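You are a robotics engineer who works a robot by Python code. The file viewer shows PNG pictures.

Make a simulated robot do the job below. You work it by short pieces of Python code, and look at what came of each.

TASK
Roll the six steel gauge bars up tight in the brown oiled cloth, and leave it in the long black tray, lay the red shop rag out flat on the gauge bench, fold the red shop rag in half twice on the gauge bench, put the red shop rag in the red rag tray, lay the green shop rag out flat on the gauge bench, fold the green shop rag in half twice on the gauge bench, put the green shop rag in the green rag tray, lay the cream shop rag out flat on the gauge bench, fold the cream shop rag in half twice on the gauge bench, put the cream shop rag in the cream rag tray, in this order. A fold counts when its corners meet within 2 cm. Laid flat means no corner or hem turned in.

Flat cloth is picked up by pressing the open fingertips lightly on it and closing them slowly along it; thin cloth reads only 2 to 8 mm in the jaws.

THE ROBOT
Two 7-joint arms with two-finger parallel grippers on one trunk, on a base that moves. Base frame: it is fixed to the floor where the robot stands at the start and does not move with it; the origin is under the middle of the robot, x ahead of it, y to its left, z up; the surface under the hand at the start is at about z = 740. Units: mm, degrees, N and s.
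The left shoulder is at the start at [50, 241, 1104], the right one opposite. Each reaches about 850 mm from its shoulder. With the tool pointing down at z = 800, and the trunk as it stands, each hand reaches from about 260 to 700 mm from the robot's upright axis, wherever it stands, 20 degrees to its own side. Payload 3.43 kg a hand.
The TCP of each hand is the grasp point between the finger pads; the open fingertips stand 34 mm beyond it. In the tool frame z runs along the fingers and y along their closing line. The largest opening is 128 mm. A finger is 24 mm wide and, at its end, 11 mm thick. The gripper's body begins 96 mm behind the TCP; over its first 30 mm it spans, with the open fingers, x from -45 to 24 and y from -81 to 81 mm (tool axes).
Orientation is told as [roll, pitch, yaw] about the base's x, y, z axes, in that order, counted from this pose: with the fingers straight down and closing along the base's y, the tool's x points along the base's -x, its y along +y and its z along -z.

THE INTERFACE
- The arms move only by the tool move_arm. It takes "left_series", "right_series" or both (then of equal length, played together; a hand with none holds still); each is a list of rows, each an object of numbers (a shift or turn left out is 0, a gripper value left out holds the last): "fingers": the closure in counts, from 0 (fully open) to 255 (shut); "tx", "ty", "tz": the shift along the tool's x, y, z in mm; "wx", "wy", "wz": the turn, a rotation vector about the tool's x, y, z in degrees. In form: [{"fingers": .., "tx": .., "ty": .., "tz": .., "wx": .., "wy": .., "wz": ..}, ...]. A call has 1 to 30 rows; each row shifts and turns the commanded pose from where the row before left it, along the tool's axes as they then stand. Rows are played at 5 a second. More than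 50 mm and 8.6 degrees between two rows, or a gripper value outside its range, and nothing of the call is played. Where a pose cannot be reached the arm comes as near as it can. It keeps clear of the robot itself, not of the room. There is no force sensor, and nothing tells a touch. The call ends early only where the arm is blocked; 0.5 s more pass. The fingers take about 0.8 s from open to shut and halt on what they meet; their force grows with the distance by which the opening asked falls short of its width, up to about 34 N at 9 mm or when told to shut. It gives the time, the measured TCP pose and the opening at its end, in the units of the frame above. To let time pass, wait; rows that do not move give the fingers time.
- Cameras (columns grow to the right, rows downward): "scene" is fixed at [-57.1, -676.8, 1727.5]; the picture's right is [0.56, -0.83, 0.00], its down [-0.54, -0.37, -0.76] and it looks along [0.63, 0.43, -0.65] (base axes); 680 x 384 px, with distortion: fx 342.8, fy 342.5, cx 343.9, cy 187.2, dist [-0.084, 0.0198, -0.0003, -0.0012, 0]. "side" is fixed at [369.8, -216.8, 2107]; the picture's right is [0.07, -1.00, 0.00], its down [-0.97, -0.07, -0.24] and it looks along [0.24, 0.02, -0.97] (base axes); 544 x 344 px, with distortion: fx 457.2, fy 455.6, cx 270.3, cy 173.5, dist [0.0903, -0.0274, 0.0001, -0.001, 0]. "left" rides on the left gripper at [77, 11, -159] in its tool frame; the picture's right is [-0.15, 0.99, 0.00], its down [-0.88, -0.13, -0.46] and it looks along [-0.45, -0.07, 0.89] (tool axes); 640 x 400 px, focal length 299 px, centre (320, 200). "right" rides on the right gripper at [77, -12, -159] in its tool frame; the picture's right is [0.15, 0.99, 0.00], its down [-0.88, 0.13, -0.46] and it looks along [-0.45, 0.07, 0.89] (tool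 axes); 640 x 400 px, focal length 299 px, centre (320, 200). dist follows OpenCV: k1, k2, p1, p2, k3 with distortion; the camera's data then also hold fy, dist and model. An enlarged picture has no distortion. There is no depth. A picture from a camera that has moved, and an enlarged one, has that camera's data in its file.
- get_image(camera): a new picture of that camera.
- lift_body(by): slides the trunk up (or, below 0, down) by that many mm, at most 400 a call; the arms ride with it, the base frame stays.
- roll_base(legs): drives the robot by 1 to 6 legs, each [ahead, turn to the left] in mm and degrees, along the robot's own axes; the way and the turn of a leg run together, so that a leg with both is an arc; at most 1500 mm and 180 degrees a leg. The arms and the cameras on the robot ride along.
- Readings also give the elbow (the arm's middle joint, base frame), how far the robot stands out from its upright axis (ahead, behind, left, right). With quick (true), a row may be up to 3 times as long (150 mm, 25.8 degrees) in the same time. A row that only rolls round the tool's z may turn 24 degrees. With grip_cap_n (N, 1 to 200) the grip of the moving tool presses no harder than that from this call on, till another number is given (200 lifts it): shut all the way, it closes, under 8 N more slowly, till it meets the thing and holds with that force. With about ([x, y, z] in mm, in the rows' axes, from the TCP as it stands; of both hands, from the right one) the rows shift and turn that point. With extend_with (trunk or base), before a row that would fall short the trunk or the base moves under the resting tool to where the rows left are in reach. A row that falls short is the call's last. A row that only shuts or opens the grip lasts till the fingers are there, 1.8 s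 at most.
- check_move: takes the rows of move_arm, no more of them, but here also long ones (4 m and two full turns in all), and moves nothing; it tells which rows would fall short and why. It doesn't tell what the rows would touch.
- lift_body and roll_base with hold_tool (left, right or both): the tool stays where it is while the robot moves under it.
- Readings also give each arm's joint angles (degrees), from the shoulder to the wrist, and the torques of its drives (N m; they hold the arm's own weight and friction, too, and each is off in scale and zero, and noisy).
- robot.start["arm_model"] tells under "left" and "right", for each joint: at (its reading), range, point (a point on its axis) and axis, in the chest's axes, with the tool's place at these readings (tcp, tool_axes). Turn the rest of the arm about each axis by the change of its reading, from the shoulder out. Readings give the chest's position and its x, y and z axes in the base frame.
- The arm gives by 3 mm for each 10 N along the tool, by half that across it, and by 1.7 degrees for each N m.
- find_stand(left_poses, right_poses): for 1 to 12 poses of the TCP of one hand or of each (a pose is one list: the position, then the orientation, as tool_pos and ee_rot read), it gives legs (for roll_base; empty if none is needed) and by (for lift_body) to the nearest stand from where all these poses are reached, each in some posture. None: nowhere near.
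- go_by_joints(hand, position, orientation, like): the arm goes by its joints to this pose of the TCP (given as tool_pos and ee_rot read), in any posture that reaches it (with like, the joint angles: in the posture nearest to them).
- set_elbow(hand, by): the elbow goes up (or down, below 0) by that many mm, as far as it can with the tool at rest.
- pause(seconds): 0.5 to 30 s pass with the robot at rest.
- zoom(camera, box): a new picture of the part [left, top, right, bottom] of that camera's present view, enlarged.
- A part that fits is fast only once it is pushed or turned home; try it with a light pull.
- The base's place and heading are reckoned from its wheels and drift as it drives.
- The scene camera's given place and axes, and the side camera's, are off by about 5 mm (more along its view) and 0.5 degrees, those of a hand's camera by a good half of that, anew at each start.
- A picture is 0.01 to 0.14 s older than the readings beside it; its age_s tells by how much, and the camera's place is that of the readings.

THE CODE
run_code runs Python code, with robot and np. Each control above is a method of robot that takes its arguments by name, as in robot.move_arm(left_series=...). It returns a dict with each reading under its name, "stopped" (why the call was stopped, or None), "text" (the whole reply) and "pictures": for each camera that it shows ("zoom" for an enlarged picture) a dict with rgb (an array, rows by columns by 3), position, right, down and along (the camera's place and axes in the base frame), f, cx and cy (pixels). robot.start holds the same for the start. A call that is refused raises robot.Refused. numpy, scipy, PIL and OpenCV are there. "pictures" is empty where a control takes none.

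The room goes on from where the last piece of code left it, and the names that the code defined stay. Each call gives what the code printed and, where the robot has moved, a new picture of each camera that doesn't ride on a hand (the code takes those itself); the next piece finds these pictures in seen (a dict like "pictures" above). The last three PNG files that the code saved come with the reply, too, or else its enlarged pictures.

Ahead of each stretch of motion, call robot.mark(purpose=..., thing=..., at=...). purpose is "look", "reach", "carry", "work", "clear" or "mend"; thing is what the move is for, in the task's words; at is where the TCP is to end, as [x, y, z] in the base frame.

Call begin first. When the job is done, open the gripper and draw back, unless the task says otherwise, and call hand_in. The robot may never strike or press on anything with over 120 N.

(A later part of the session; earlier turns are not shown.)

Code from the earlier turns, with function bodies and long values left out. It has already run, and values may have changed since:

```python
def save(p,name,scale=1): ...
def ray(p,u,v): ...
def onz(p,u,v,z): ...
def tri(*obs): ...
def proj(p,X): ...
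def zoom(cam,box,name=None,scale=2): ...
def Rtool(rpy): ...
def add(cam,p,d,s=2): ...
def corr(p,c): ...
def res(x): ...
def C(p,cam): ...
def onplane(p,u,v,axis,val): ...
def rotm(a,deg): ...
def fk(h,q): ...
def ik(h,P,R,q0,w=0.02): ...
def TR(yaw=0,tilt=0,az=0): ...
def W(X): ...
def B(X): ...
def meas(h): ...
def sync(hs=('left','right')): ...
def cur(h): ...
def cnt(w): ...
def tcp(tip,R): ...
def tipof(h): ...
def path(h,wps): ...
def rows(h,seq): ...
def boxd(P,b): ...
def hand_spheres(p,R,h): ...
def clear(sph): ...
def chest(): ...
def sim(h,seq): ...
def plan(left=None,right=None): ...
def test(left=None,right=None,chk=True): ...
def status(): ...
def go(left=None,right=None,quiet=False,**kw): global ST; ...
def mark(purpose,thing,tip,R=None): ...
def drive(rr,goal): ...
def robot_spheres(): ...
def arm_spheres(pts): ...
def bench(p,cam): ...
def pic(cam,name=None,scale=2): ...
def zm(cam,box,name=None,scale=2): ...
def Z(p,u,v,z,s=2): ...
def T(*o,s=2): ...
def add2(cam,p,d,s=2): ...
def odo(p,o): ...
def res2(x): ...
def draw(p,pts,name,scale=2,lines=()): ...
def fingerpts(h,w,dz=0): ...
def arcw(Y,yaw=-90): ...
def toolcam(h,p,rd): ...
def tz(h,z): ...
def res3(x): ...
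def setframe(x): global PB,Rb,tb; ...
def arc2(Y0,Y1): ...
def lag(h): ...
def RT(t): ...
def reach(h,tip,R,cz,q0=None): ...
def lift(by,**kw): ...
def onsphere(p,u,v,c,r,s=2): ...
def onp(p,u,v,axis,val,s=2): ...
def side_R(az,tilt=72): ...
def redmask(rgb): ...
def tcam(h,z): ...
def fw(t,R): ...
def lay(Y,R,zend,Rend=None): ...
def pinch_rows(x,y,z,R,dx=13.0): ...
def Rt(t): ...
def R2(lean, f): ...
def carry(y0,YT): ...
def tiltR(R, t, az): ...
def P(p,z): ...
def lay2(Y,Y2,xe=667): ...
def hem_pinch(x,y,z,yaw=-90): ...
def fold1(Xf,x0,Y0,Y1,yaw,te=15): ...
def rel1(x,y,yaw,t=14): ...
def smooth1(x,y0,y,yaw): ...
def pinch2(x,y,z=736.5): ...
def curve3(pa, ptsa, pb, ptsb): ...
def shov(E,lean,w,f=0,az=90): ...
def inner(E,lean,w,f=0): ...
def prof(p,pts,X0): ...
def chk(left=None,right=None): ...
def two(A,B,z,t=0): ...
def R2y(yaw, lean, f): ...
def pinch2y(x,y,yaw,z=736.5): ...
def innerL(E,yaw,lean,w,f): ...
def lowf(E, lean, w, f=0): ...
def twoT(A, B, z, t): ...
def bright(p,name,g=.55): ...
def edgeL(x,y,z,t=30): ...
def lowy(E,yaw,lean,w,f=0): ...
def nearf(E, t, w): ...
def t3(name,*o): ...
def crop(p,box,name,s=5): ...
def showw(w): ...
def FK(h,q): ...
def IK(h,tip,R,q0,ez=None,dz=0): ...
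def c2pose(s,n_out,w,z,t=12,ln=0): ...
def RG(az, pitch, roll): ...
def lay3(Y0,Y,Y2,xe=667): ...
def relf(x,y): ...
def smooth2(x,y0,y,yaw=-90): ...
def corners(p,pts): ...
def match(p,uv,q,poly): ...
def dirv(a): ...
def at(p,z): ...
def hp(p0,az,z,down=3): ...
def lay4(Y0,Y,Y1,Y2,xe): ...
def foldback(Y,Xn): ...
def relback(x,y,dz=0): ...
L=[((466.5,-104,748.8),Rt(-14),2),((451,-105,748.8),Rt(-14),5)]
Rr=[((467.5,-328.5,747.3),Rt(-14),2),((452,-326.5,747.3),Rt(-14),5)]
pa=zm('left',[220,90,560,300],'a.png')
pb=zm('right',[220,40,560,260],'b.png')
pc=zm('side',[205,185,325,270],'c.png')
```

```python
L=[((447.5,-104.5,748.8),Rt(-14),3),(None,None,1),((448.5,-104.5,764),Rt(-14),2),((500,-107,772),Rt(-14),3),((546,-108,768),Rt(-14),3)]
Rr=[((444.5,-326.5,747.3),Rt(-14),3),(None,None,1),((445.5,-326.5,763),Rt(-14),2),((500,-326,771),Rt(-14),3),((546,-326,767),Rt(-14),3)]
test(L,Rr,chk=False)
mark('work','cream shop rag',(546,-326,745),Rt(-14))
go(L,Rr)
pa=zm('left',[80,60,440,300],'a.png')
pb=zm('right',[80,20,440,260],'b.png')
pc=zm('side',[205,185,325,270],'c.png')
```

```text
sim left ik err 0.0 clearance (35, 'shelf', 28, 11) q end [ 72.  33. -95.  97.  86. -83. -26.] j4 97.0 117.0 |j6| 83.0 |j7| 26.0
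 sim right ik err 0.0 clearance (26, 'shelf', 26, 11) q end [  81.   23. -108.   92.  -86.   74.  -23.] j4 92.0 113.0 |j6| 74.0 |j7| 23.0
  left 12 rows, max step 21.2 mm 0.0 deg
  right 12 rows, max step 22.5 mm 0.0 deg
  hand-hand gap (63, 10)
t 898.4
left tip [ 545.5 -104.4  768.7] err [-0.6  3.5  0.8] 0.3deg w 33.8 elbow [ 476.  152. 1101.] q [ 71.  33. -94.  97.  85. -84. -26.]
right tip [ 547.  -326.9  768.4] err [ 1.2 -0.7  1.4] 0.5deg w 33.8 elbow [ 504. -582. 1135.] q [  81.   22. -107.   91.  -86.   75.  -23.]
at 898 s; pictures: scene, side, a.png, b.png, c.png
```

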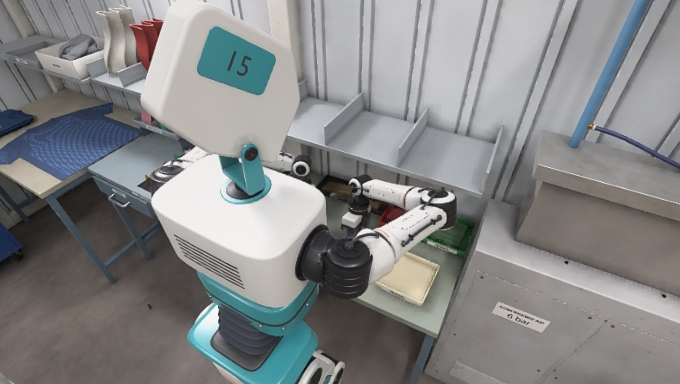

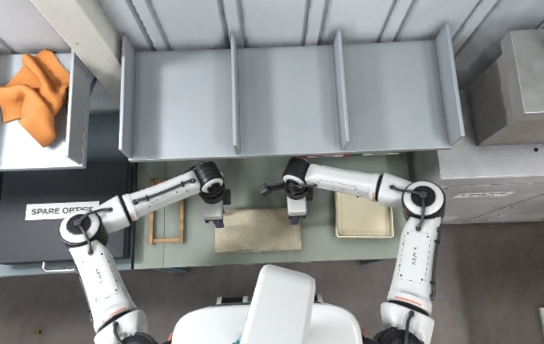

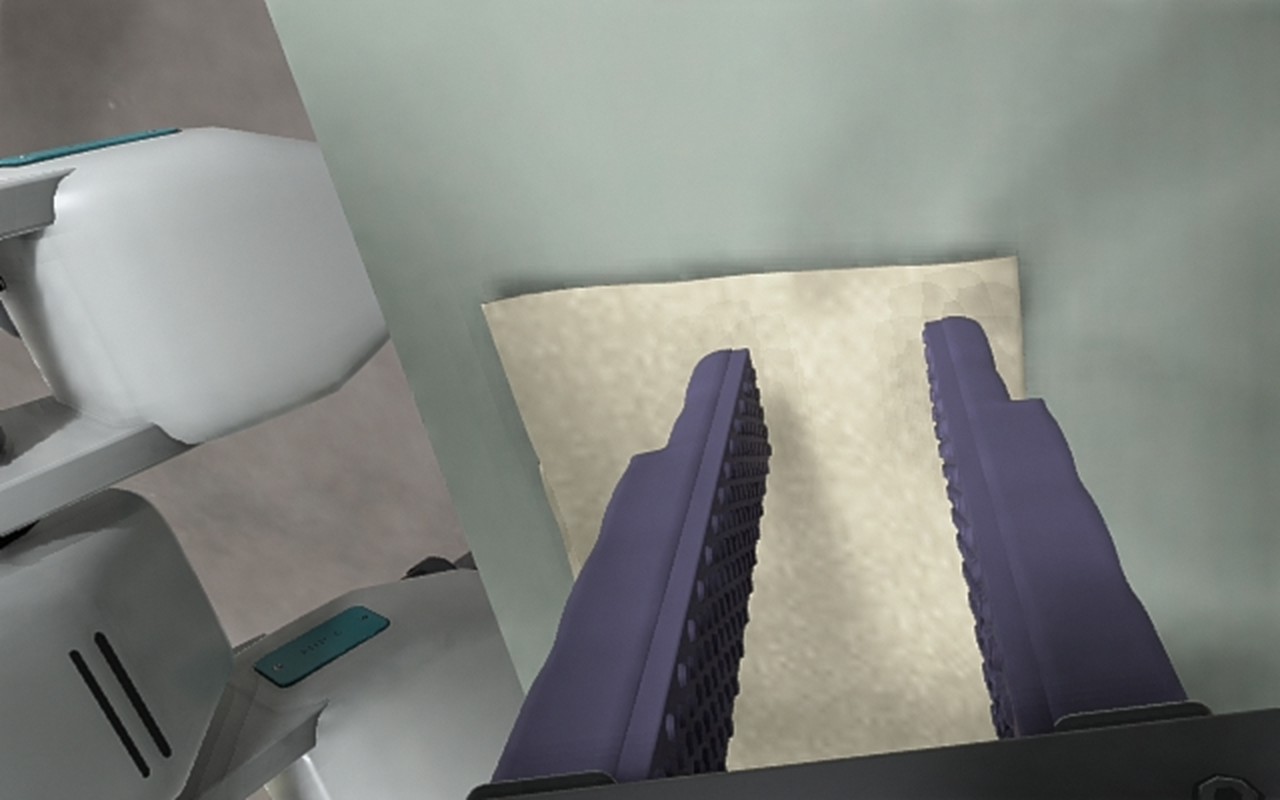

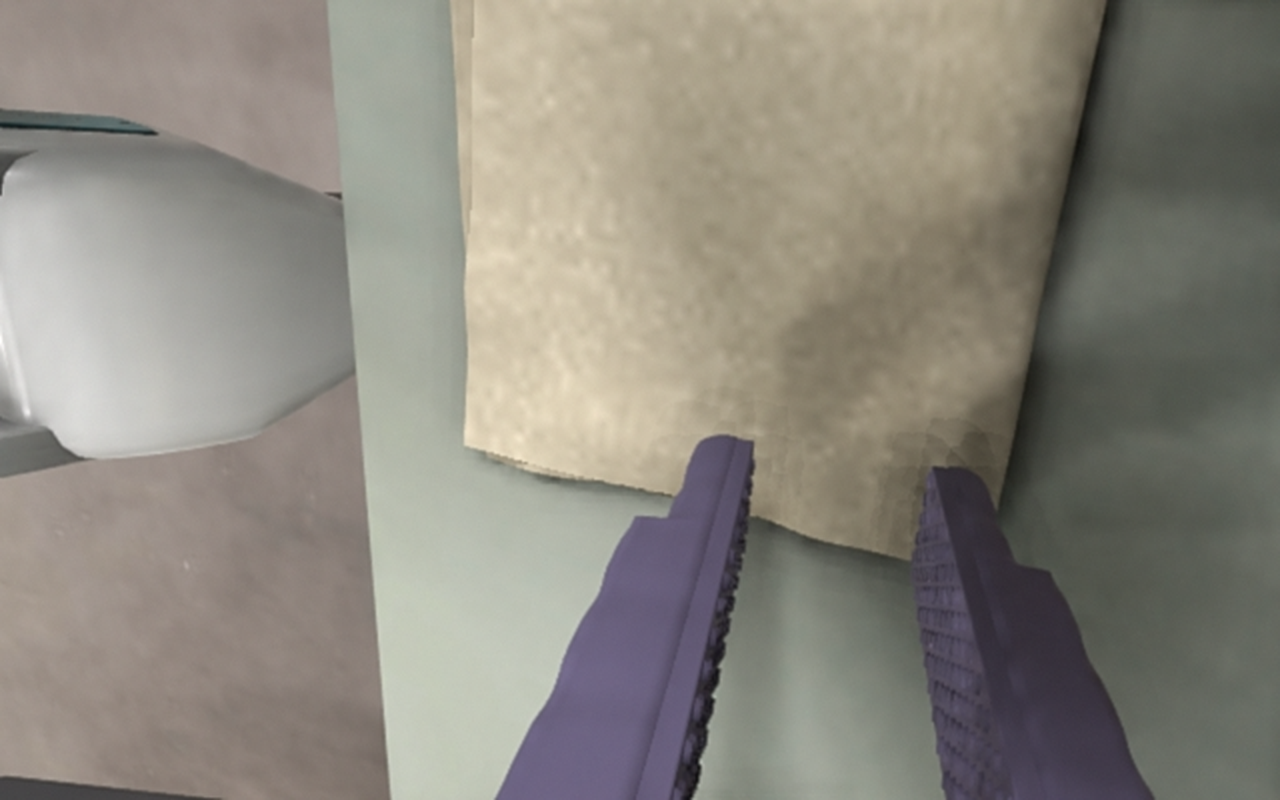

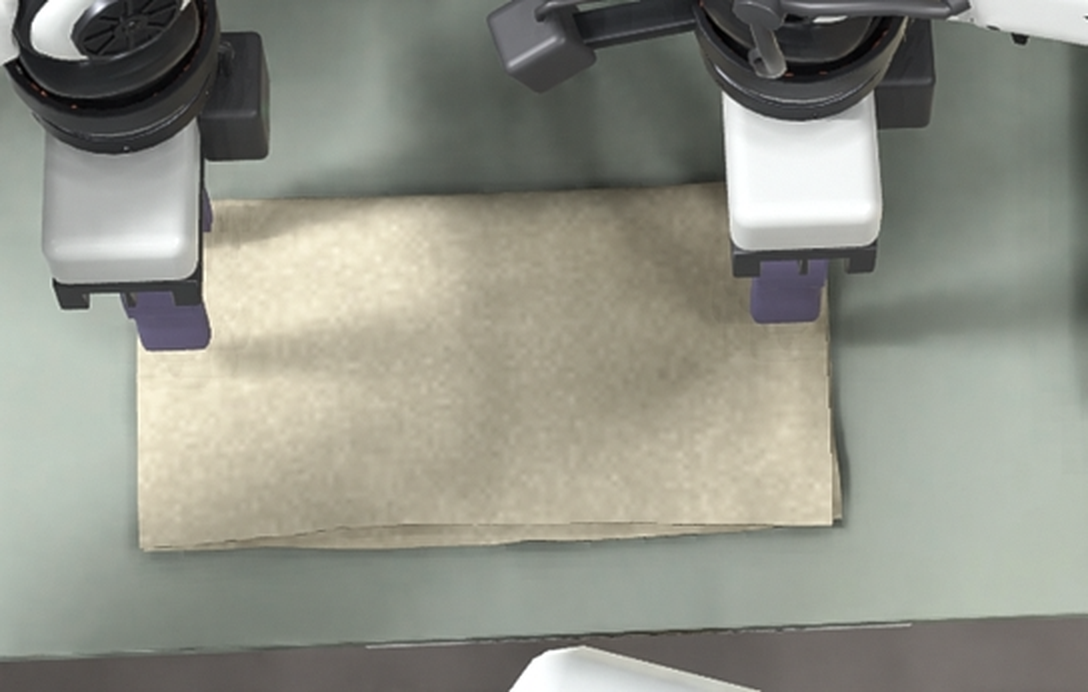

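```python
print(Z(pa,1017,256,748).round(1),Z(pa,482,303,744).round(1),Z(pa,750,273,743).round(1),Z(pb,1015,430,747).round(1),Z(pc,480,194,747).round(1),Z(pb,464,445,744).round(1),Z(pc,833,524,744).round(1),Z(pc,841,519,742).round(1))
L=[((548,-108,745),Rt(-14),4),(None,None,2),((548,-108,766),Rt(-13),3)]
Rr=[((547,-326,744),Rt(-14),4),(None,None,2),((547,-326,765),Rt(-13),3)]
test(L,Rr,chk=False)
go(L,Rr)
pa=zm('left',[80,60,440,300],'a.png')
pb=zm('right',[80,20,440,260],'b.png')
pc=zm('side',[205,185,325,270],'c.png')
```

```text
[579.9 -88.  748. ] [447.6 -90.1 744. ] [519.1 -88.4 743. ] [ 577.9 -309.2  747. ] [ 576.6 -216.8  747. ] [ 445.9 -342.9  744. ] [ 450.2 -342.3  744. ] [ 452.  -345.4  742. ]
 sim left ik err 0.0 clearance (37, 'shelf', 28, 8) q end [ 71.  33. -94.  97.  84. -83. -25.] j4 94.0 97.0 |j6| 83.0 |j7| 27.0
 sim right ik err 0.0 clearance (29, 'shelf', 26, 0) q end [  81.   23. -107.   93.  -87.   74.  -22.] j4 89.0 93.0 |j6| 74.0 |j7| 24.0
  left 9 rows, max step 9.7 mm 0.3 deg
  right 9 rows, max step 9.7 mm 0.3 deg
  hand-hand gap (63, 0)
t 900.6
left tip [ 547.5 -105.9  766. ] err [-0.5  1.8  0. ] 0.6deg w 33.8 elbow [ 478.  153. 1097.] q [ 71.  33. -94.  97.  84. -84. -25.]
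right tip [ 548.8 -324.7  765.8] err [2.  1.4 0.7] 0.5deg w 33.8 elbow [ 504. -586. 1137.] q [  80.   23. -107.   92.  -87.   75.  -22.]
at 901 s; pictures: scene, side, a.png, b.png, c.png
```

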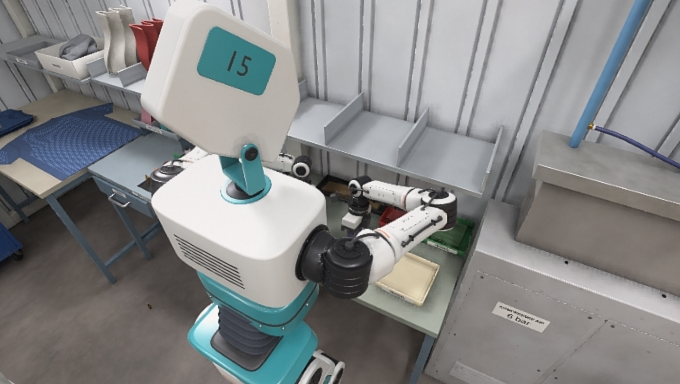

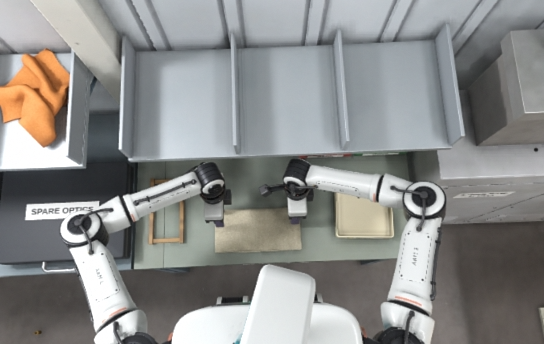

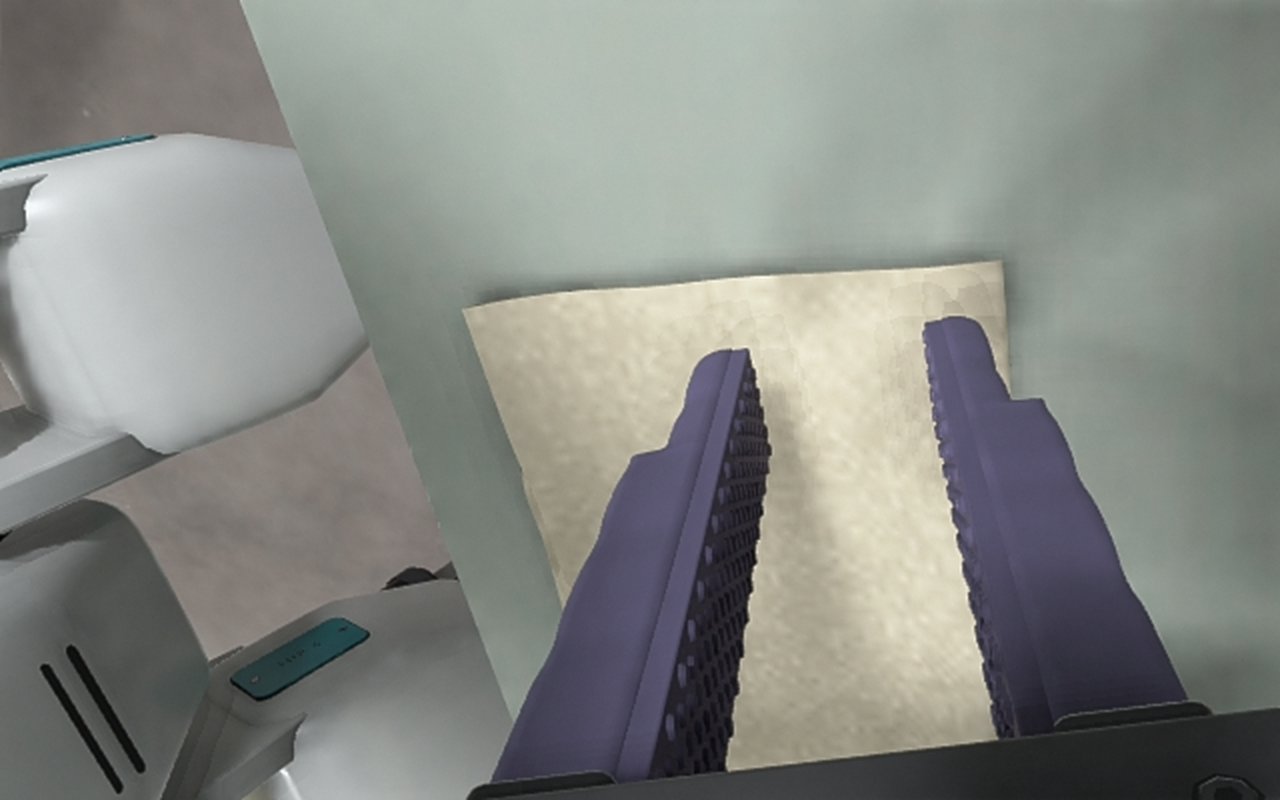

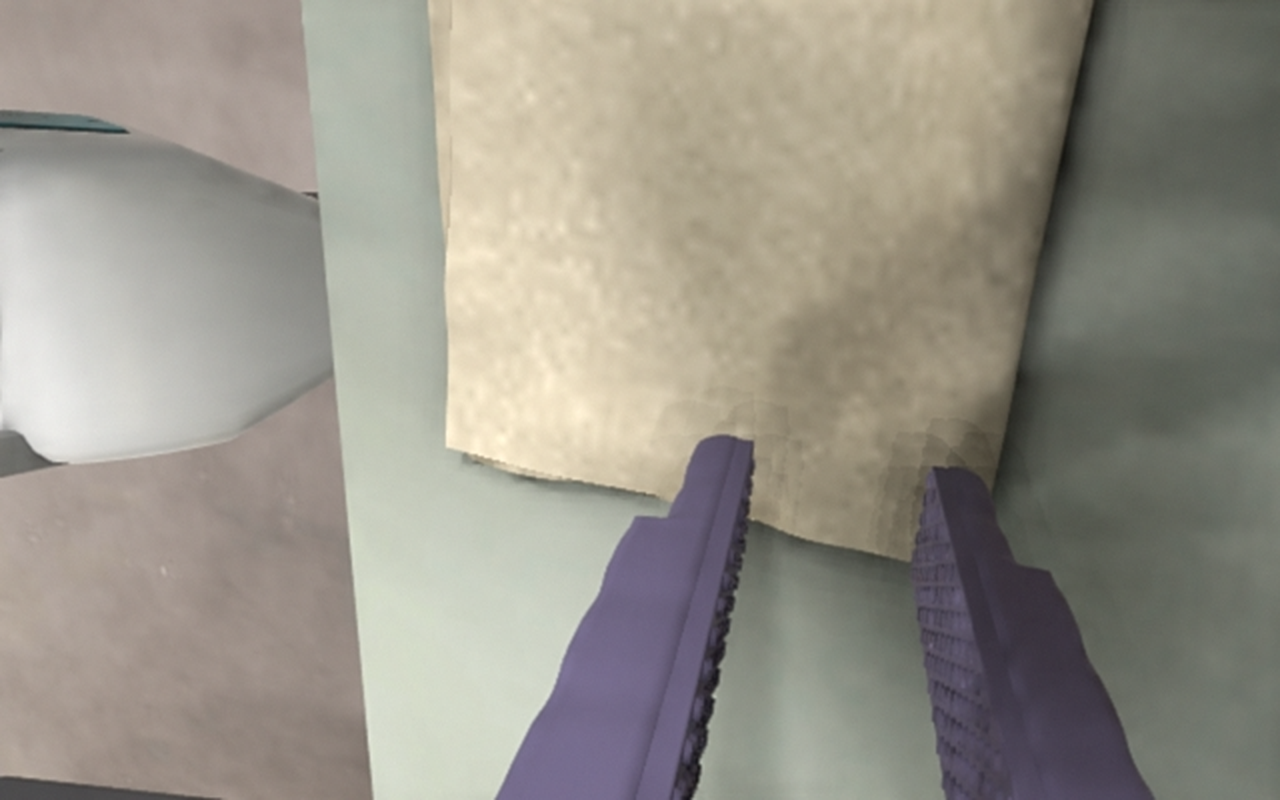

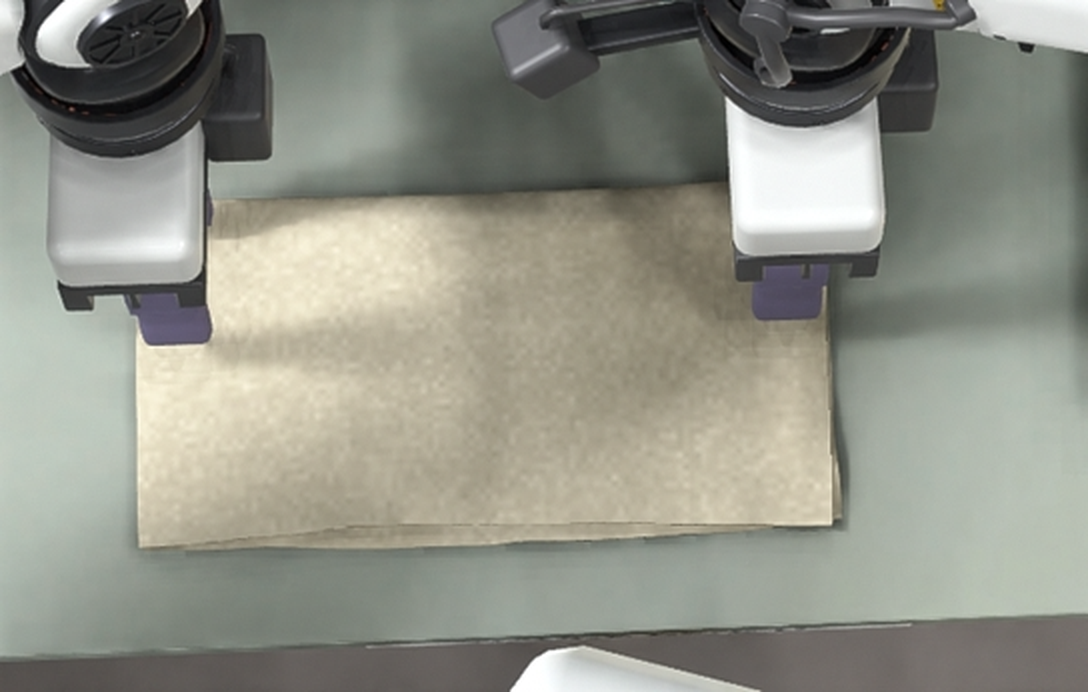

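```python
FL=np.diag([-1.,-1.,1.])
def RL(lean,f): return R2(lean,f)@FL
XA,XB=463.5,564
L=[((566,-80,785),fw(-6,TR(-135,0,0)),6),((574,-92,775),RL(3,-3),6,35),(None,None,3),((XB,-95,756),RL(3,-3),4)]
Rr=[((500,-300,790),fw(-3,TR(-55,0,0)),5),((452,-220,790),R2(0,6),7,35),((456,-110,772),R2(2,6),4),((XA,-93.5,755),R2(3,5),3)]
test(L,Rr)
```

```text
sim left ik err 0.0 clearance (24, 'shelf', 29, 4) q end [  73.   40.  -99.  105.   75.  -73. -111.] j4 98.0 105.0 |j6| 83.0 |j7| 113.0
 sim right ik err 0.0 clearance (35, 'shelf', 27, 0) q end [  79.  -21. -112.   82. -102.   75.  -74.] j4 82.0 118.0 |j6| 75.0 |j7| 74.0
  left 19 rows, max step 8.3 mm 7.6 deg
  right 19 rows, max step 34.6 mm 8.0 deg
  hand-hand gap (22, 18)
   right hand would fall short: row 17 (row 17: the arm would meet the robot's body; short by 8.0 mm and 0.0 degrees; the last pose is in reach with the trunk moved by -100.0 mm; with extend_with the robot looks for a place from which the rows are in reach)
at 901 s; pictures: scene, side
```

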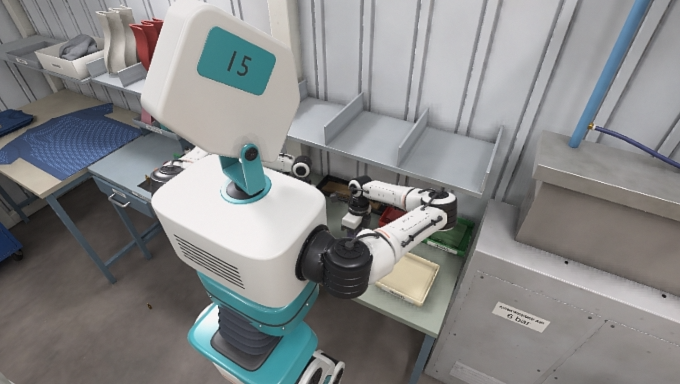

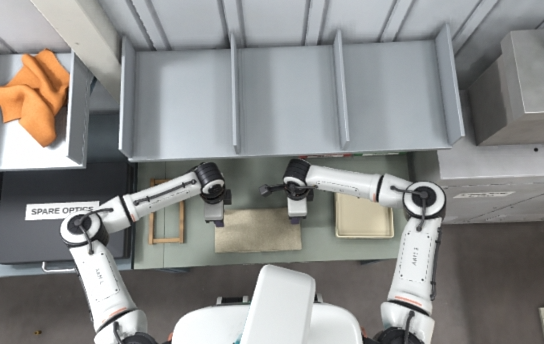

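```python
XA,XB=464,563
Rr=[((500,-345,785),fw(-3,TR(-55,0,0)),5),((458,-343,778),R2(-3,6),7,35),((XA,-340,756),R2(-3,5),3),(None,None,3)]
L=[((562,-130,785),fw(-6,TR(-120,0,0)),4),((572,-215,785),RL(0,-2),8,35),((570,-325,772),RL(-3,-3),4),((XB,-342,756),RL(-3,-3),2)]
test(L,Rr)
def fold2(X,Rf,f,dy=0):
    return [((X,-321+dy,752),Rf(-5,f),2),((X,-300+dy,792),Rf(-6,f),3),((X,-225+dy,812),Rf(-9,f),4),((X,-185+dy,795),Rf(-11,f),3),((X,-150+dy,772),Rf(-13,f),3),((X,-125+dy,760),Rf(-14,f),3),((X,-104+dy,752),Rf(-14,f),3)]
test([((XB,-342,756),RL(-3,-3),1)][:0]+L[:1]+[((XB,-342,756),RL(-3,-3),7)]+fold2(XB,RL,-3),[((XA,-340,756),R2(-3,5),11)]+fold2(XA,R2,7))
```

```text
sim left ik err 0.0 clearance (27, 'shelf', 8, 2) q end [  73.  -10.  -99.   67.   79.  -81. -101.] j4 67.0 102.0 |j6| 83.0 |j7| 101.0
 sim right ik err 0.0 clearance (36, 'shelf', 27, 0) q end [  87.   29. -124.  128. -122.   63.  -72.] j4 97.0 132.0 |j6| 74.0 |j7| 72.0
  left 18 rows, max step 33.5 mm 7.7 deg
  right 18 rows, max step 14.4 mm 8.0 deg
  hand-hand gap (21, 17)
   every row is in reach
 sim left ik err 0.0 clearance (23, 'shelf', 29, 18) q end [  77.   23. -106.   98.   75.  -85. -101.] j4 67.0 102.0 |j6| 90.0 |j7| 101.0
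 sim right ik err 0.0 clearance (36, 'shelf', 27, 0) q end [  77.   -4. -113.  101. -121.   62.  -65.] j4 95.0 130.0 |j6| 74.0 |j7| 72.0
  left 32 rows, max step 43.6 mm 8.6 deg
  right 32 rows, max step 21.7 mm 8.4 deg
  hand-hand gap (13, 7)
   every row is in reach
at 901 s; pictures: scene, side
```

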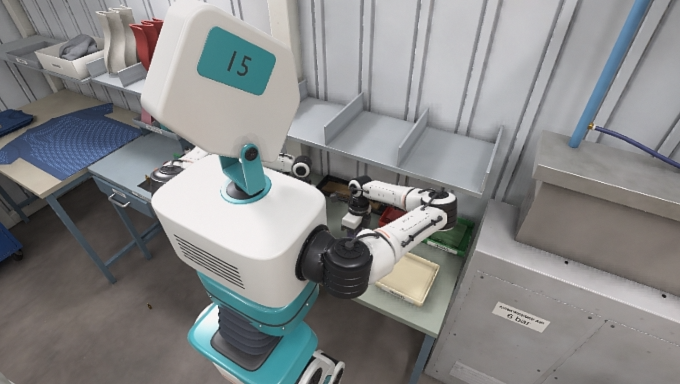

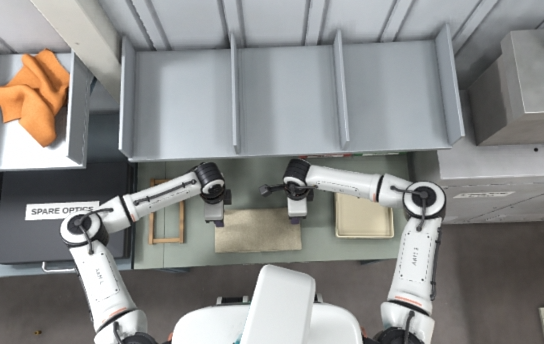

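```python
for z in (880,900,920): print(z,Z(pc,272,100,z).round(0),Z(pc,935,70,z).round(0),Z(pc,205,220,z).round(0),Z(pc,885,200,z).round(0))
print(tipof('left').round(1),tipof('right').round(1))
p1=zm('scene',[335,175,385,225],'a.png')
```

```text
880 [ 589. -151.  880.] [ 591. -376.  880.] [ 548. -128.  880.] [ 547. -357.  880.]
900 [ 585. -153.  900.] [ 587. -374.  900.] [ 545. -130.  900.] [ 543. -355.  900.]
920 [ 581. -154.  920.] [ 583. -372.  920.] [ 542. -132.  920.] [ 540. -354.  920.]
[ 548. -108.  766.] [ 547. -326.  765.]
at 901 s; pictures: a.png
```

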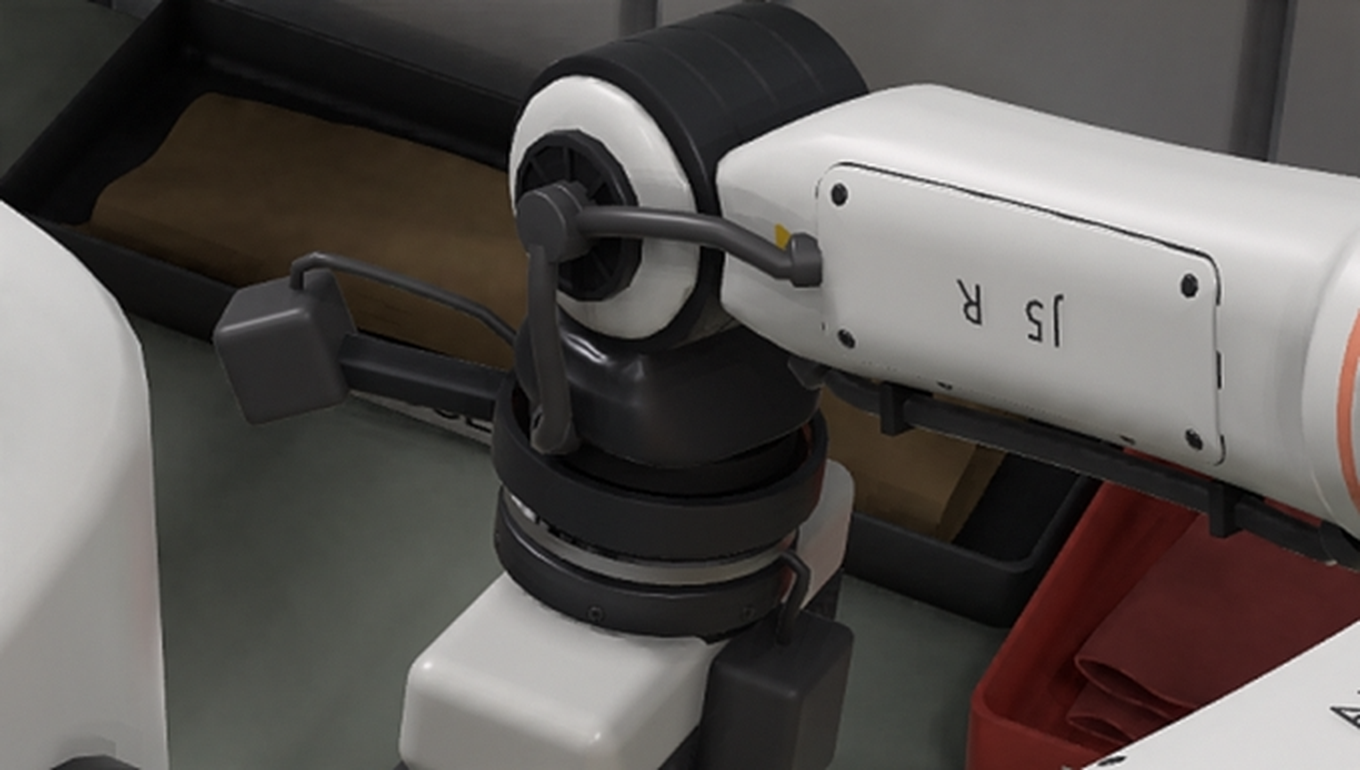

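```python
mark('reach','cream shop rag',(XA,-340,738),R2(-3,5))
go(L,Rr)
pa=zm('left',[200,80,440,260],'a.png')
pb=zm('right',[200,80,440,260],'b.png')
pc=zm('side',[205,185,325,270],'c.png')
```

```text
t 904.6
left tip [ 563.5 -338.6  754.9] err [ 0.5  3.2 -1.2] 0.4deg w 35.2 elbow [ 508.  -68. 1086.] q [  73.   -9.  -98.   68.   78.  -82. -100.]
right tip [ 465.2 -340.2  756.9] err [ 1.3 -0.   0.9] 0.3deg w 34.6 elbow [ 491. -619. 1157.] q [  87.   29. -122.  128. -121.   64.  -73.]
at 905 s; pictures: scene, side, a.png, b.png, c.png
```

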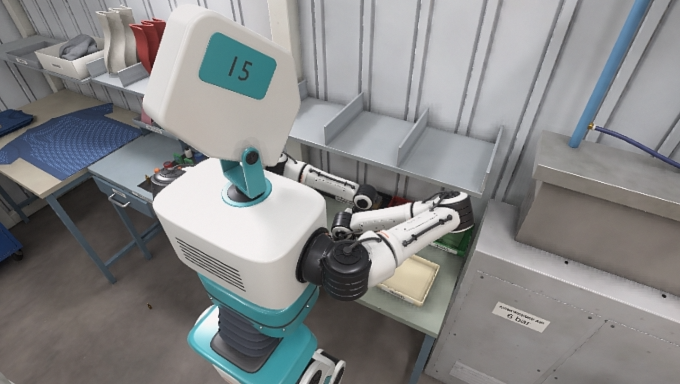

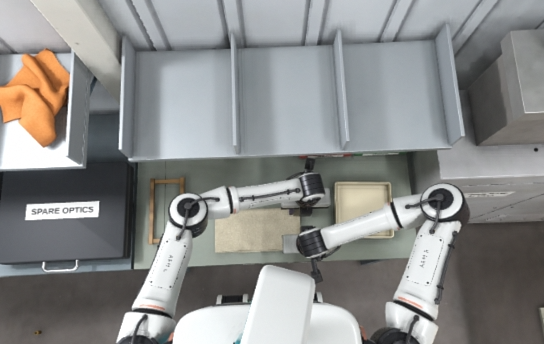

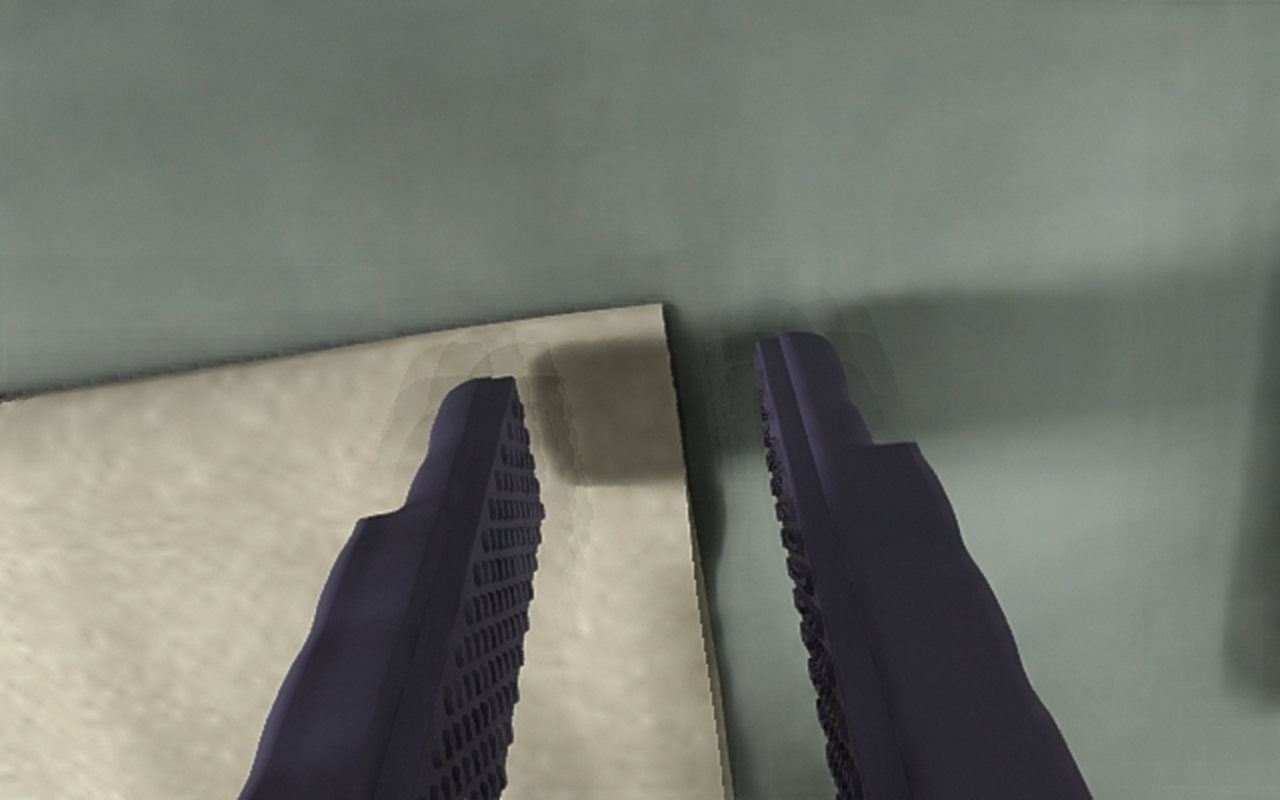

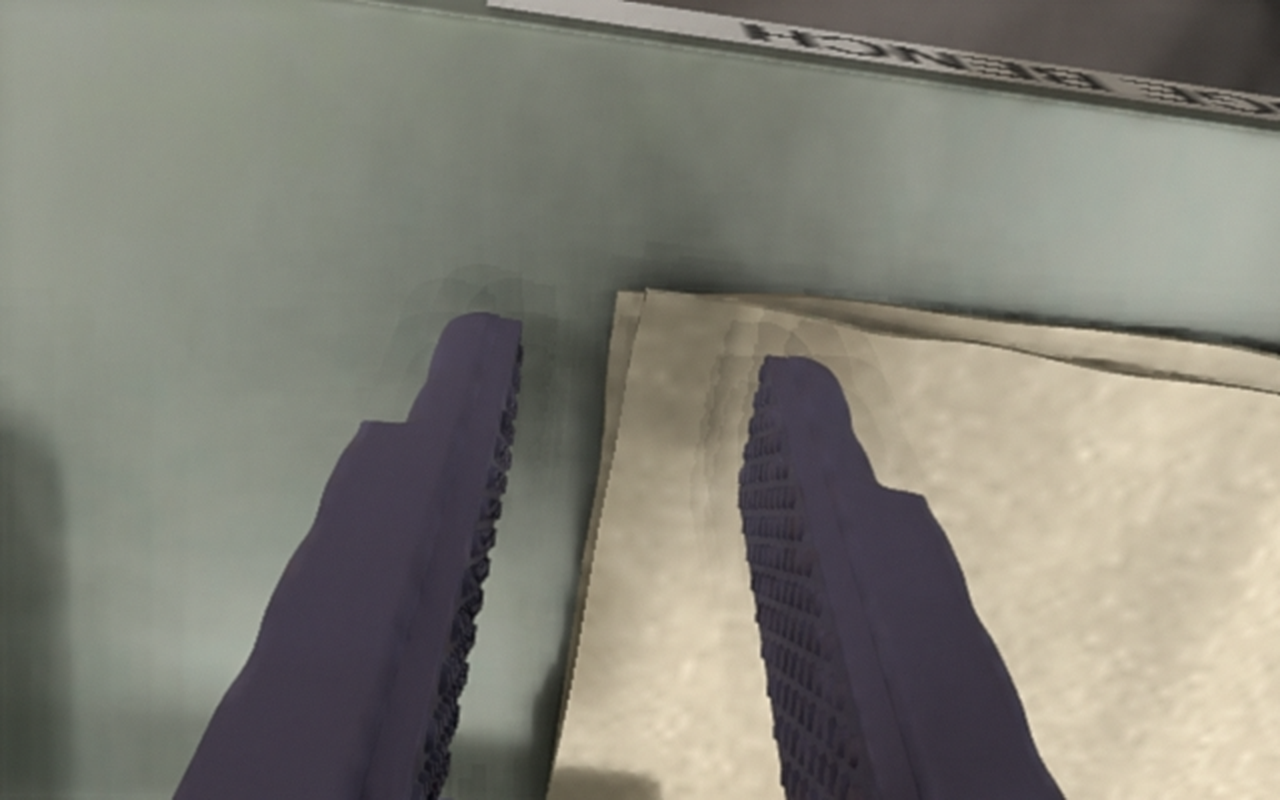

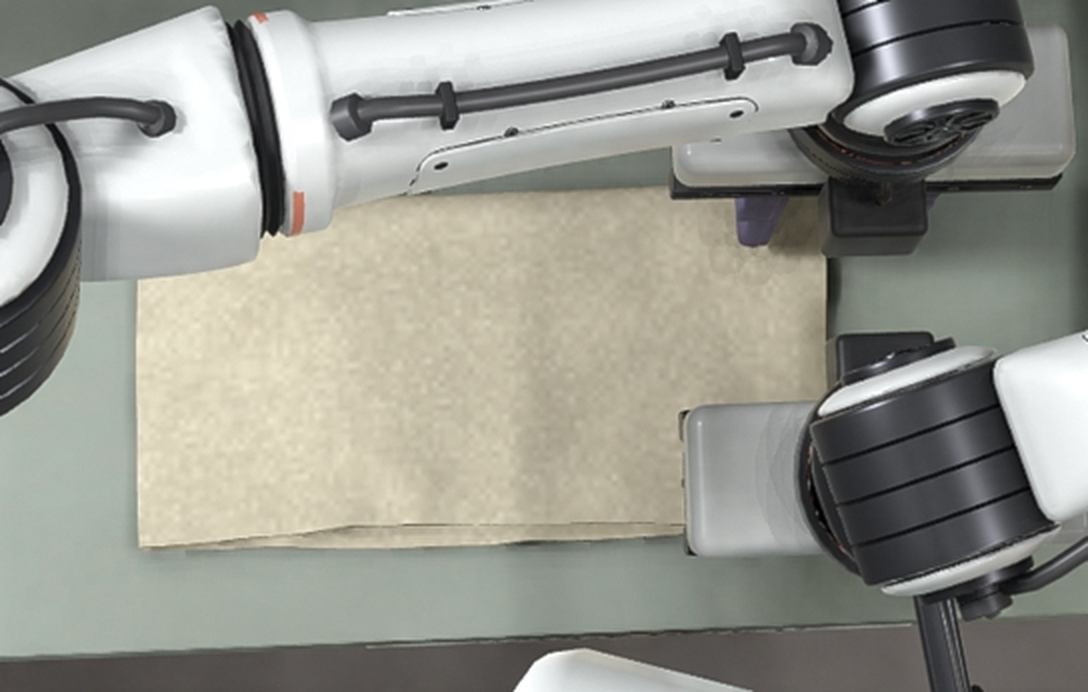

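```python
status()
```

```text
left tip [ 563.5 -338.6  754.9] err [ 0.5  3.2 -1.2] 0.4deg w 35.2 elbow [ 508.  -68. 1086.] q [  73.   -9.  -98.   68.   78.  -82. -100.]
right tip [ 465.2 -340.2  756.9] err [ 1.3 -0.   0.9] 0.3deg w 34.6 elbow [ 491. -619. 1157.] q [  87.   29. -122.  128. -121.   64.  -73.]
at 905 s; pictures: none, as the robot has not moved
```

```python
pl=pic('left','a.png');pr=pic('right','b.png');ps=zm('side',[205,185,325,270],'c.png')
print(XA,XB)
```

```text
464 563
at 905 s; pictures: a.png, b.png, c.png
```

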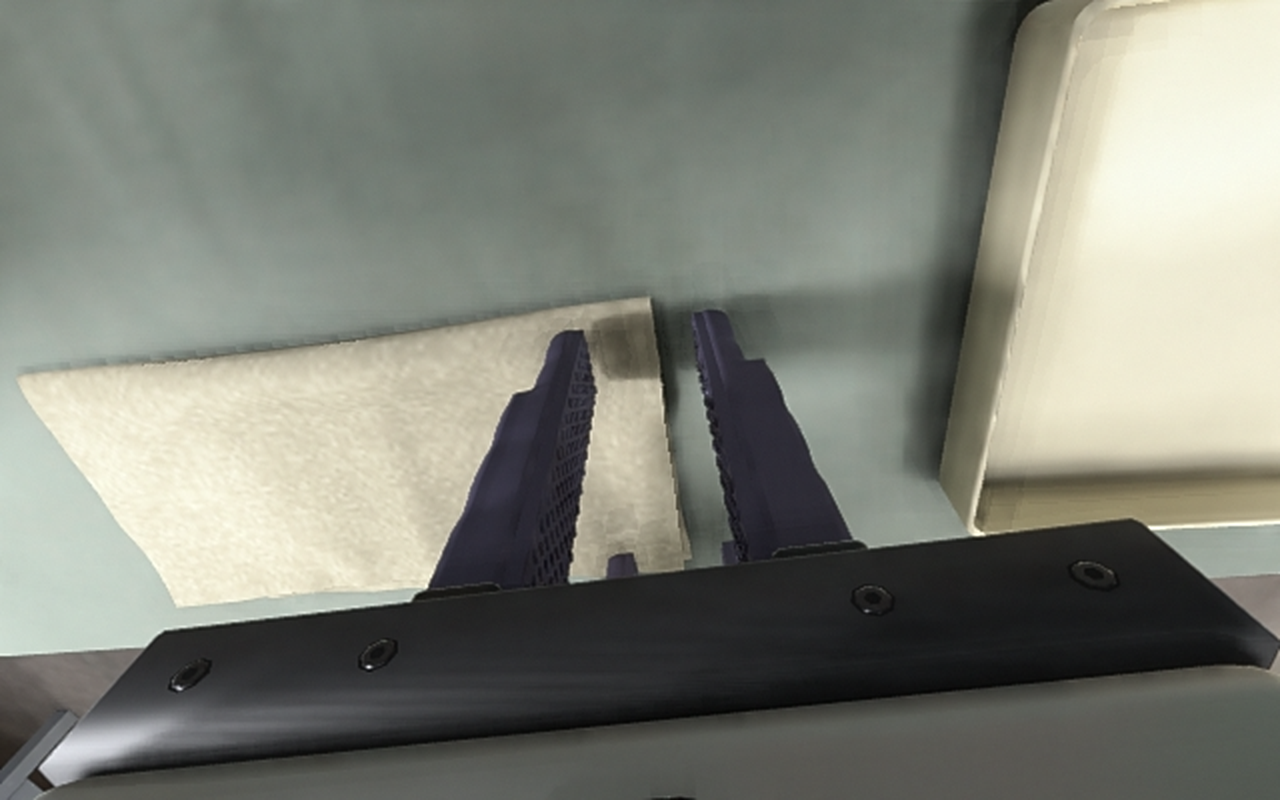

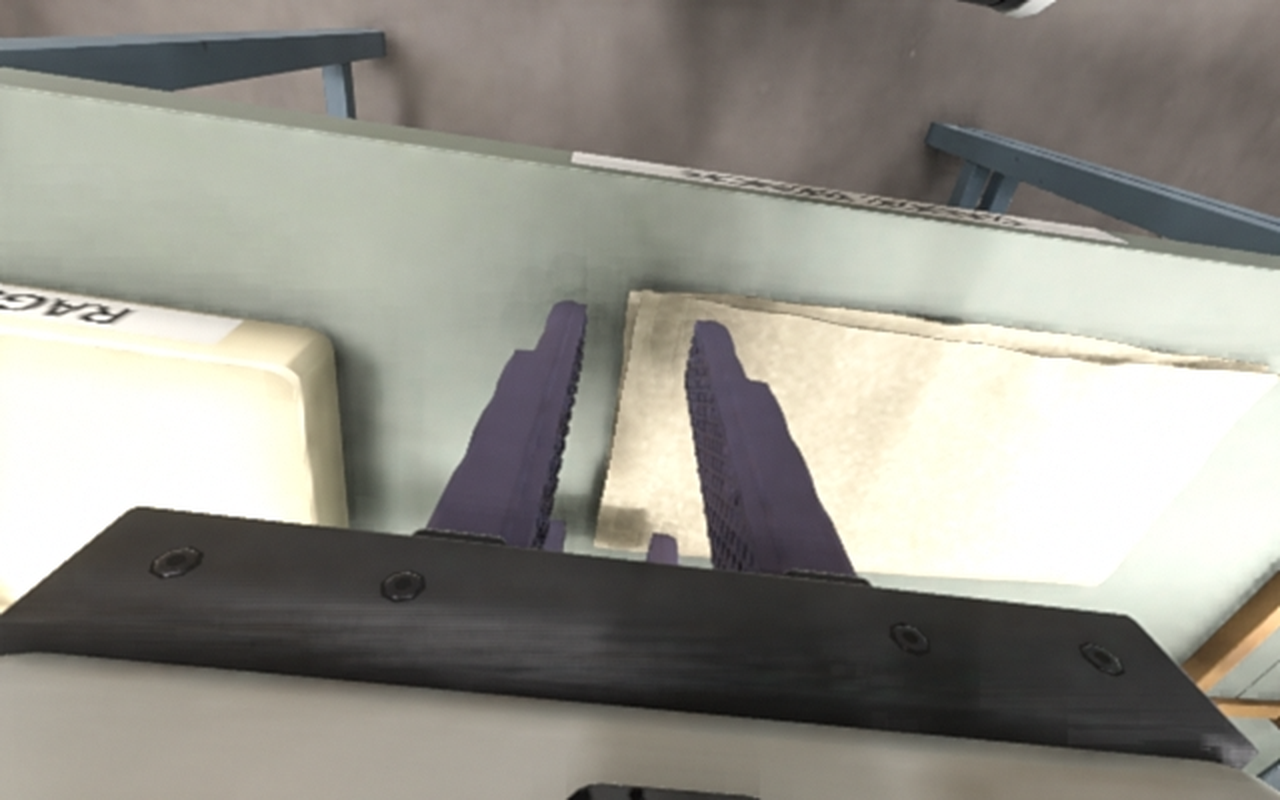

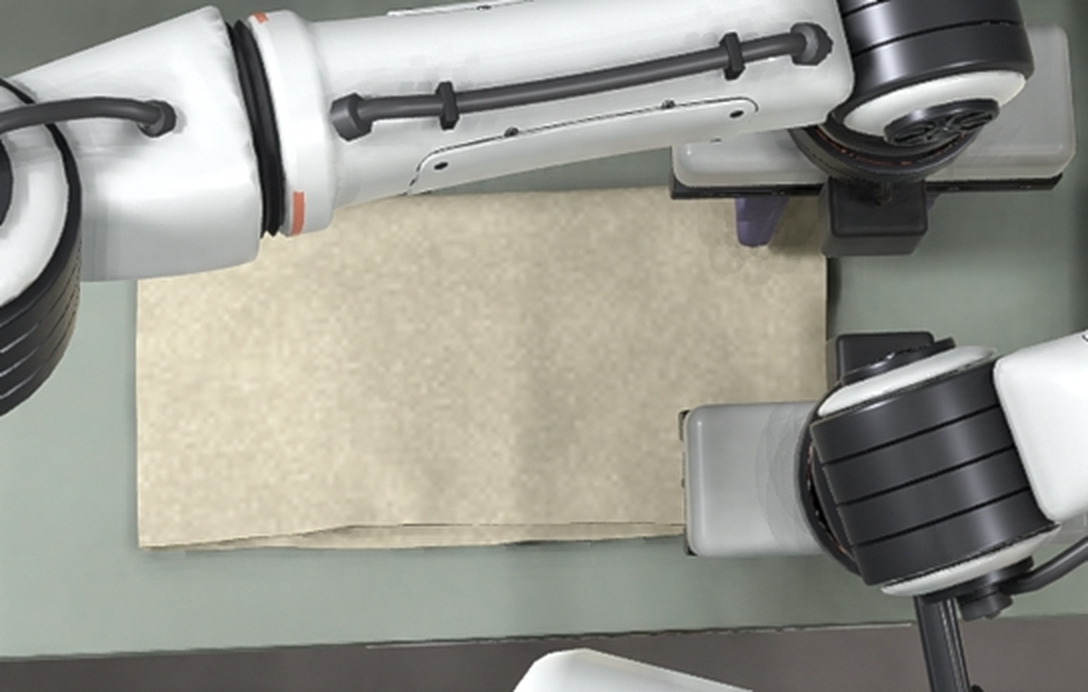

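```python
ws=[26,21,16,11,6,0,0]
L=[((XB,-342,739.5),RL(-3,-3),3),(None,None,1,31),((XB,-326,739.5),RL(-6,-3),7,ws),(None,None,2)]
R=[((XA,-340,738),R2(-3,5),3),(None,None,1,31),((XA,-324,738),R2(-6,5),7,ws),(None,None,2)]
test(L,R)
mark('reach','cream shop rag',(XA,-324,738),R2(-6,5))
go(L,R)
pl=zm('left',[200,80,440,260],'a.png');pr=zm('right',[200,80,440,260],'b.png');ps=zm('side',[205,185,325,270],'c.png')
```

```text
sim left ik err 0.0 clearance (58, 'shelf', 26, 0) q end [  72.  -10. -100.   66.   78.  -83. -101.] j4 66.0 67.0 |j6| 83.0 |j7| 101.0
 sim right ik err 0.0 clearance (82, 'shelf', 19, 8) q end [  84.   29. -123.  126. -125.   61.  -72.] j4 126.0 128.0 |j6| 64.0 |j7| 72.0
  left 13 rows, max step 7.3 mm 0.4 deg
  right 13 rows, max step 8.0 mm 0.4 deg
  hand-hand gap (21, 0)
   every row is in reach
t 907.6
left tip [ 562.7 -329.7  741.7] err [-0.5 -3.6  2.2] 0.5deg w 8.4 elbow [ 504.  -72. 1083.] q [  72.  -10. -100.   67.   77.  -83. -101.]
right tip [ 466.6 -329.   742.2] err [ 2.7 -4.4  4.3] 1.1deg w 8.8 elbow [ 494. -617. 1142.] q [  84.   29. -122.  126. -123.   62.  -73.]
at 908 s; pictures: scene, side, a.png, b.png, c.png
```

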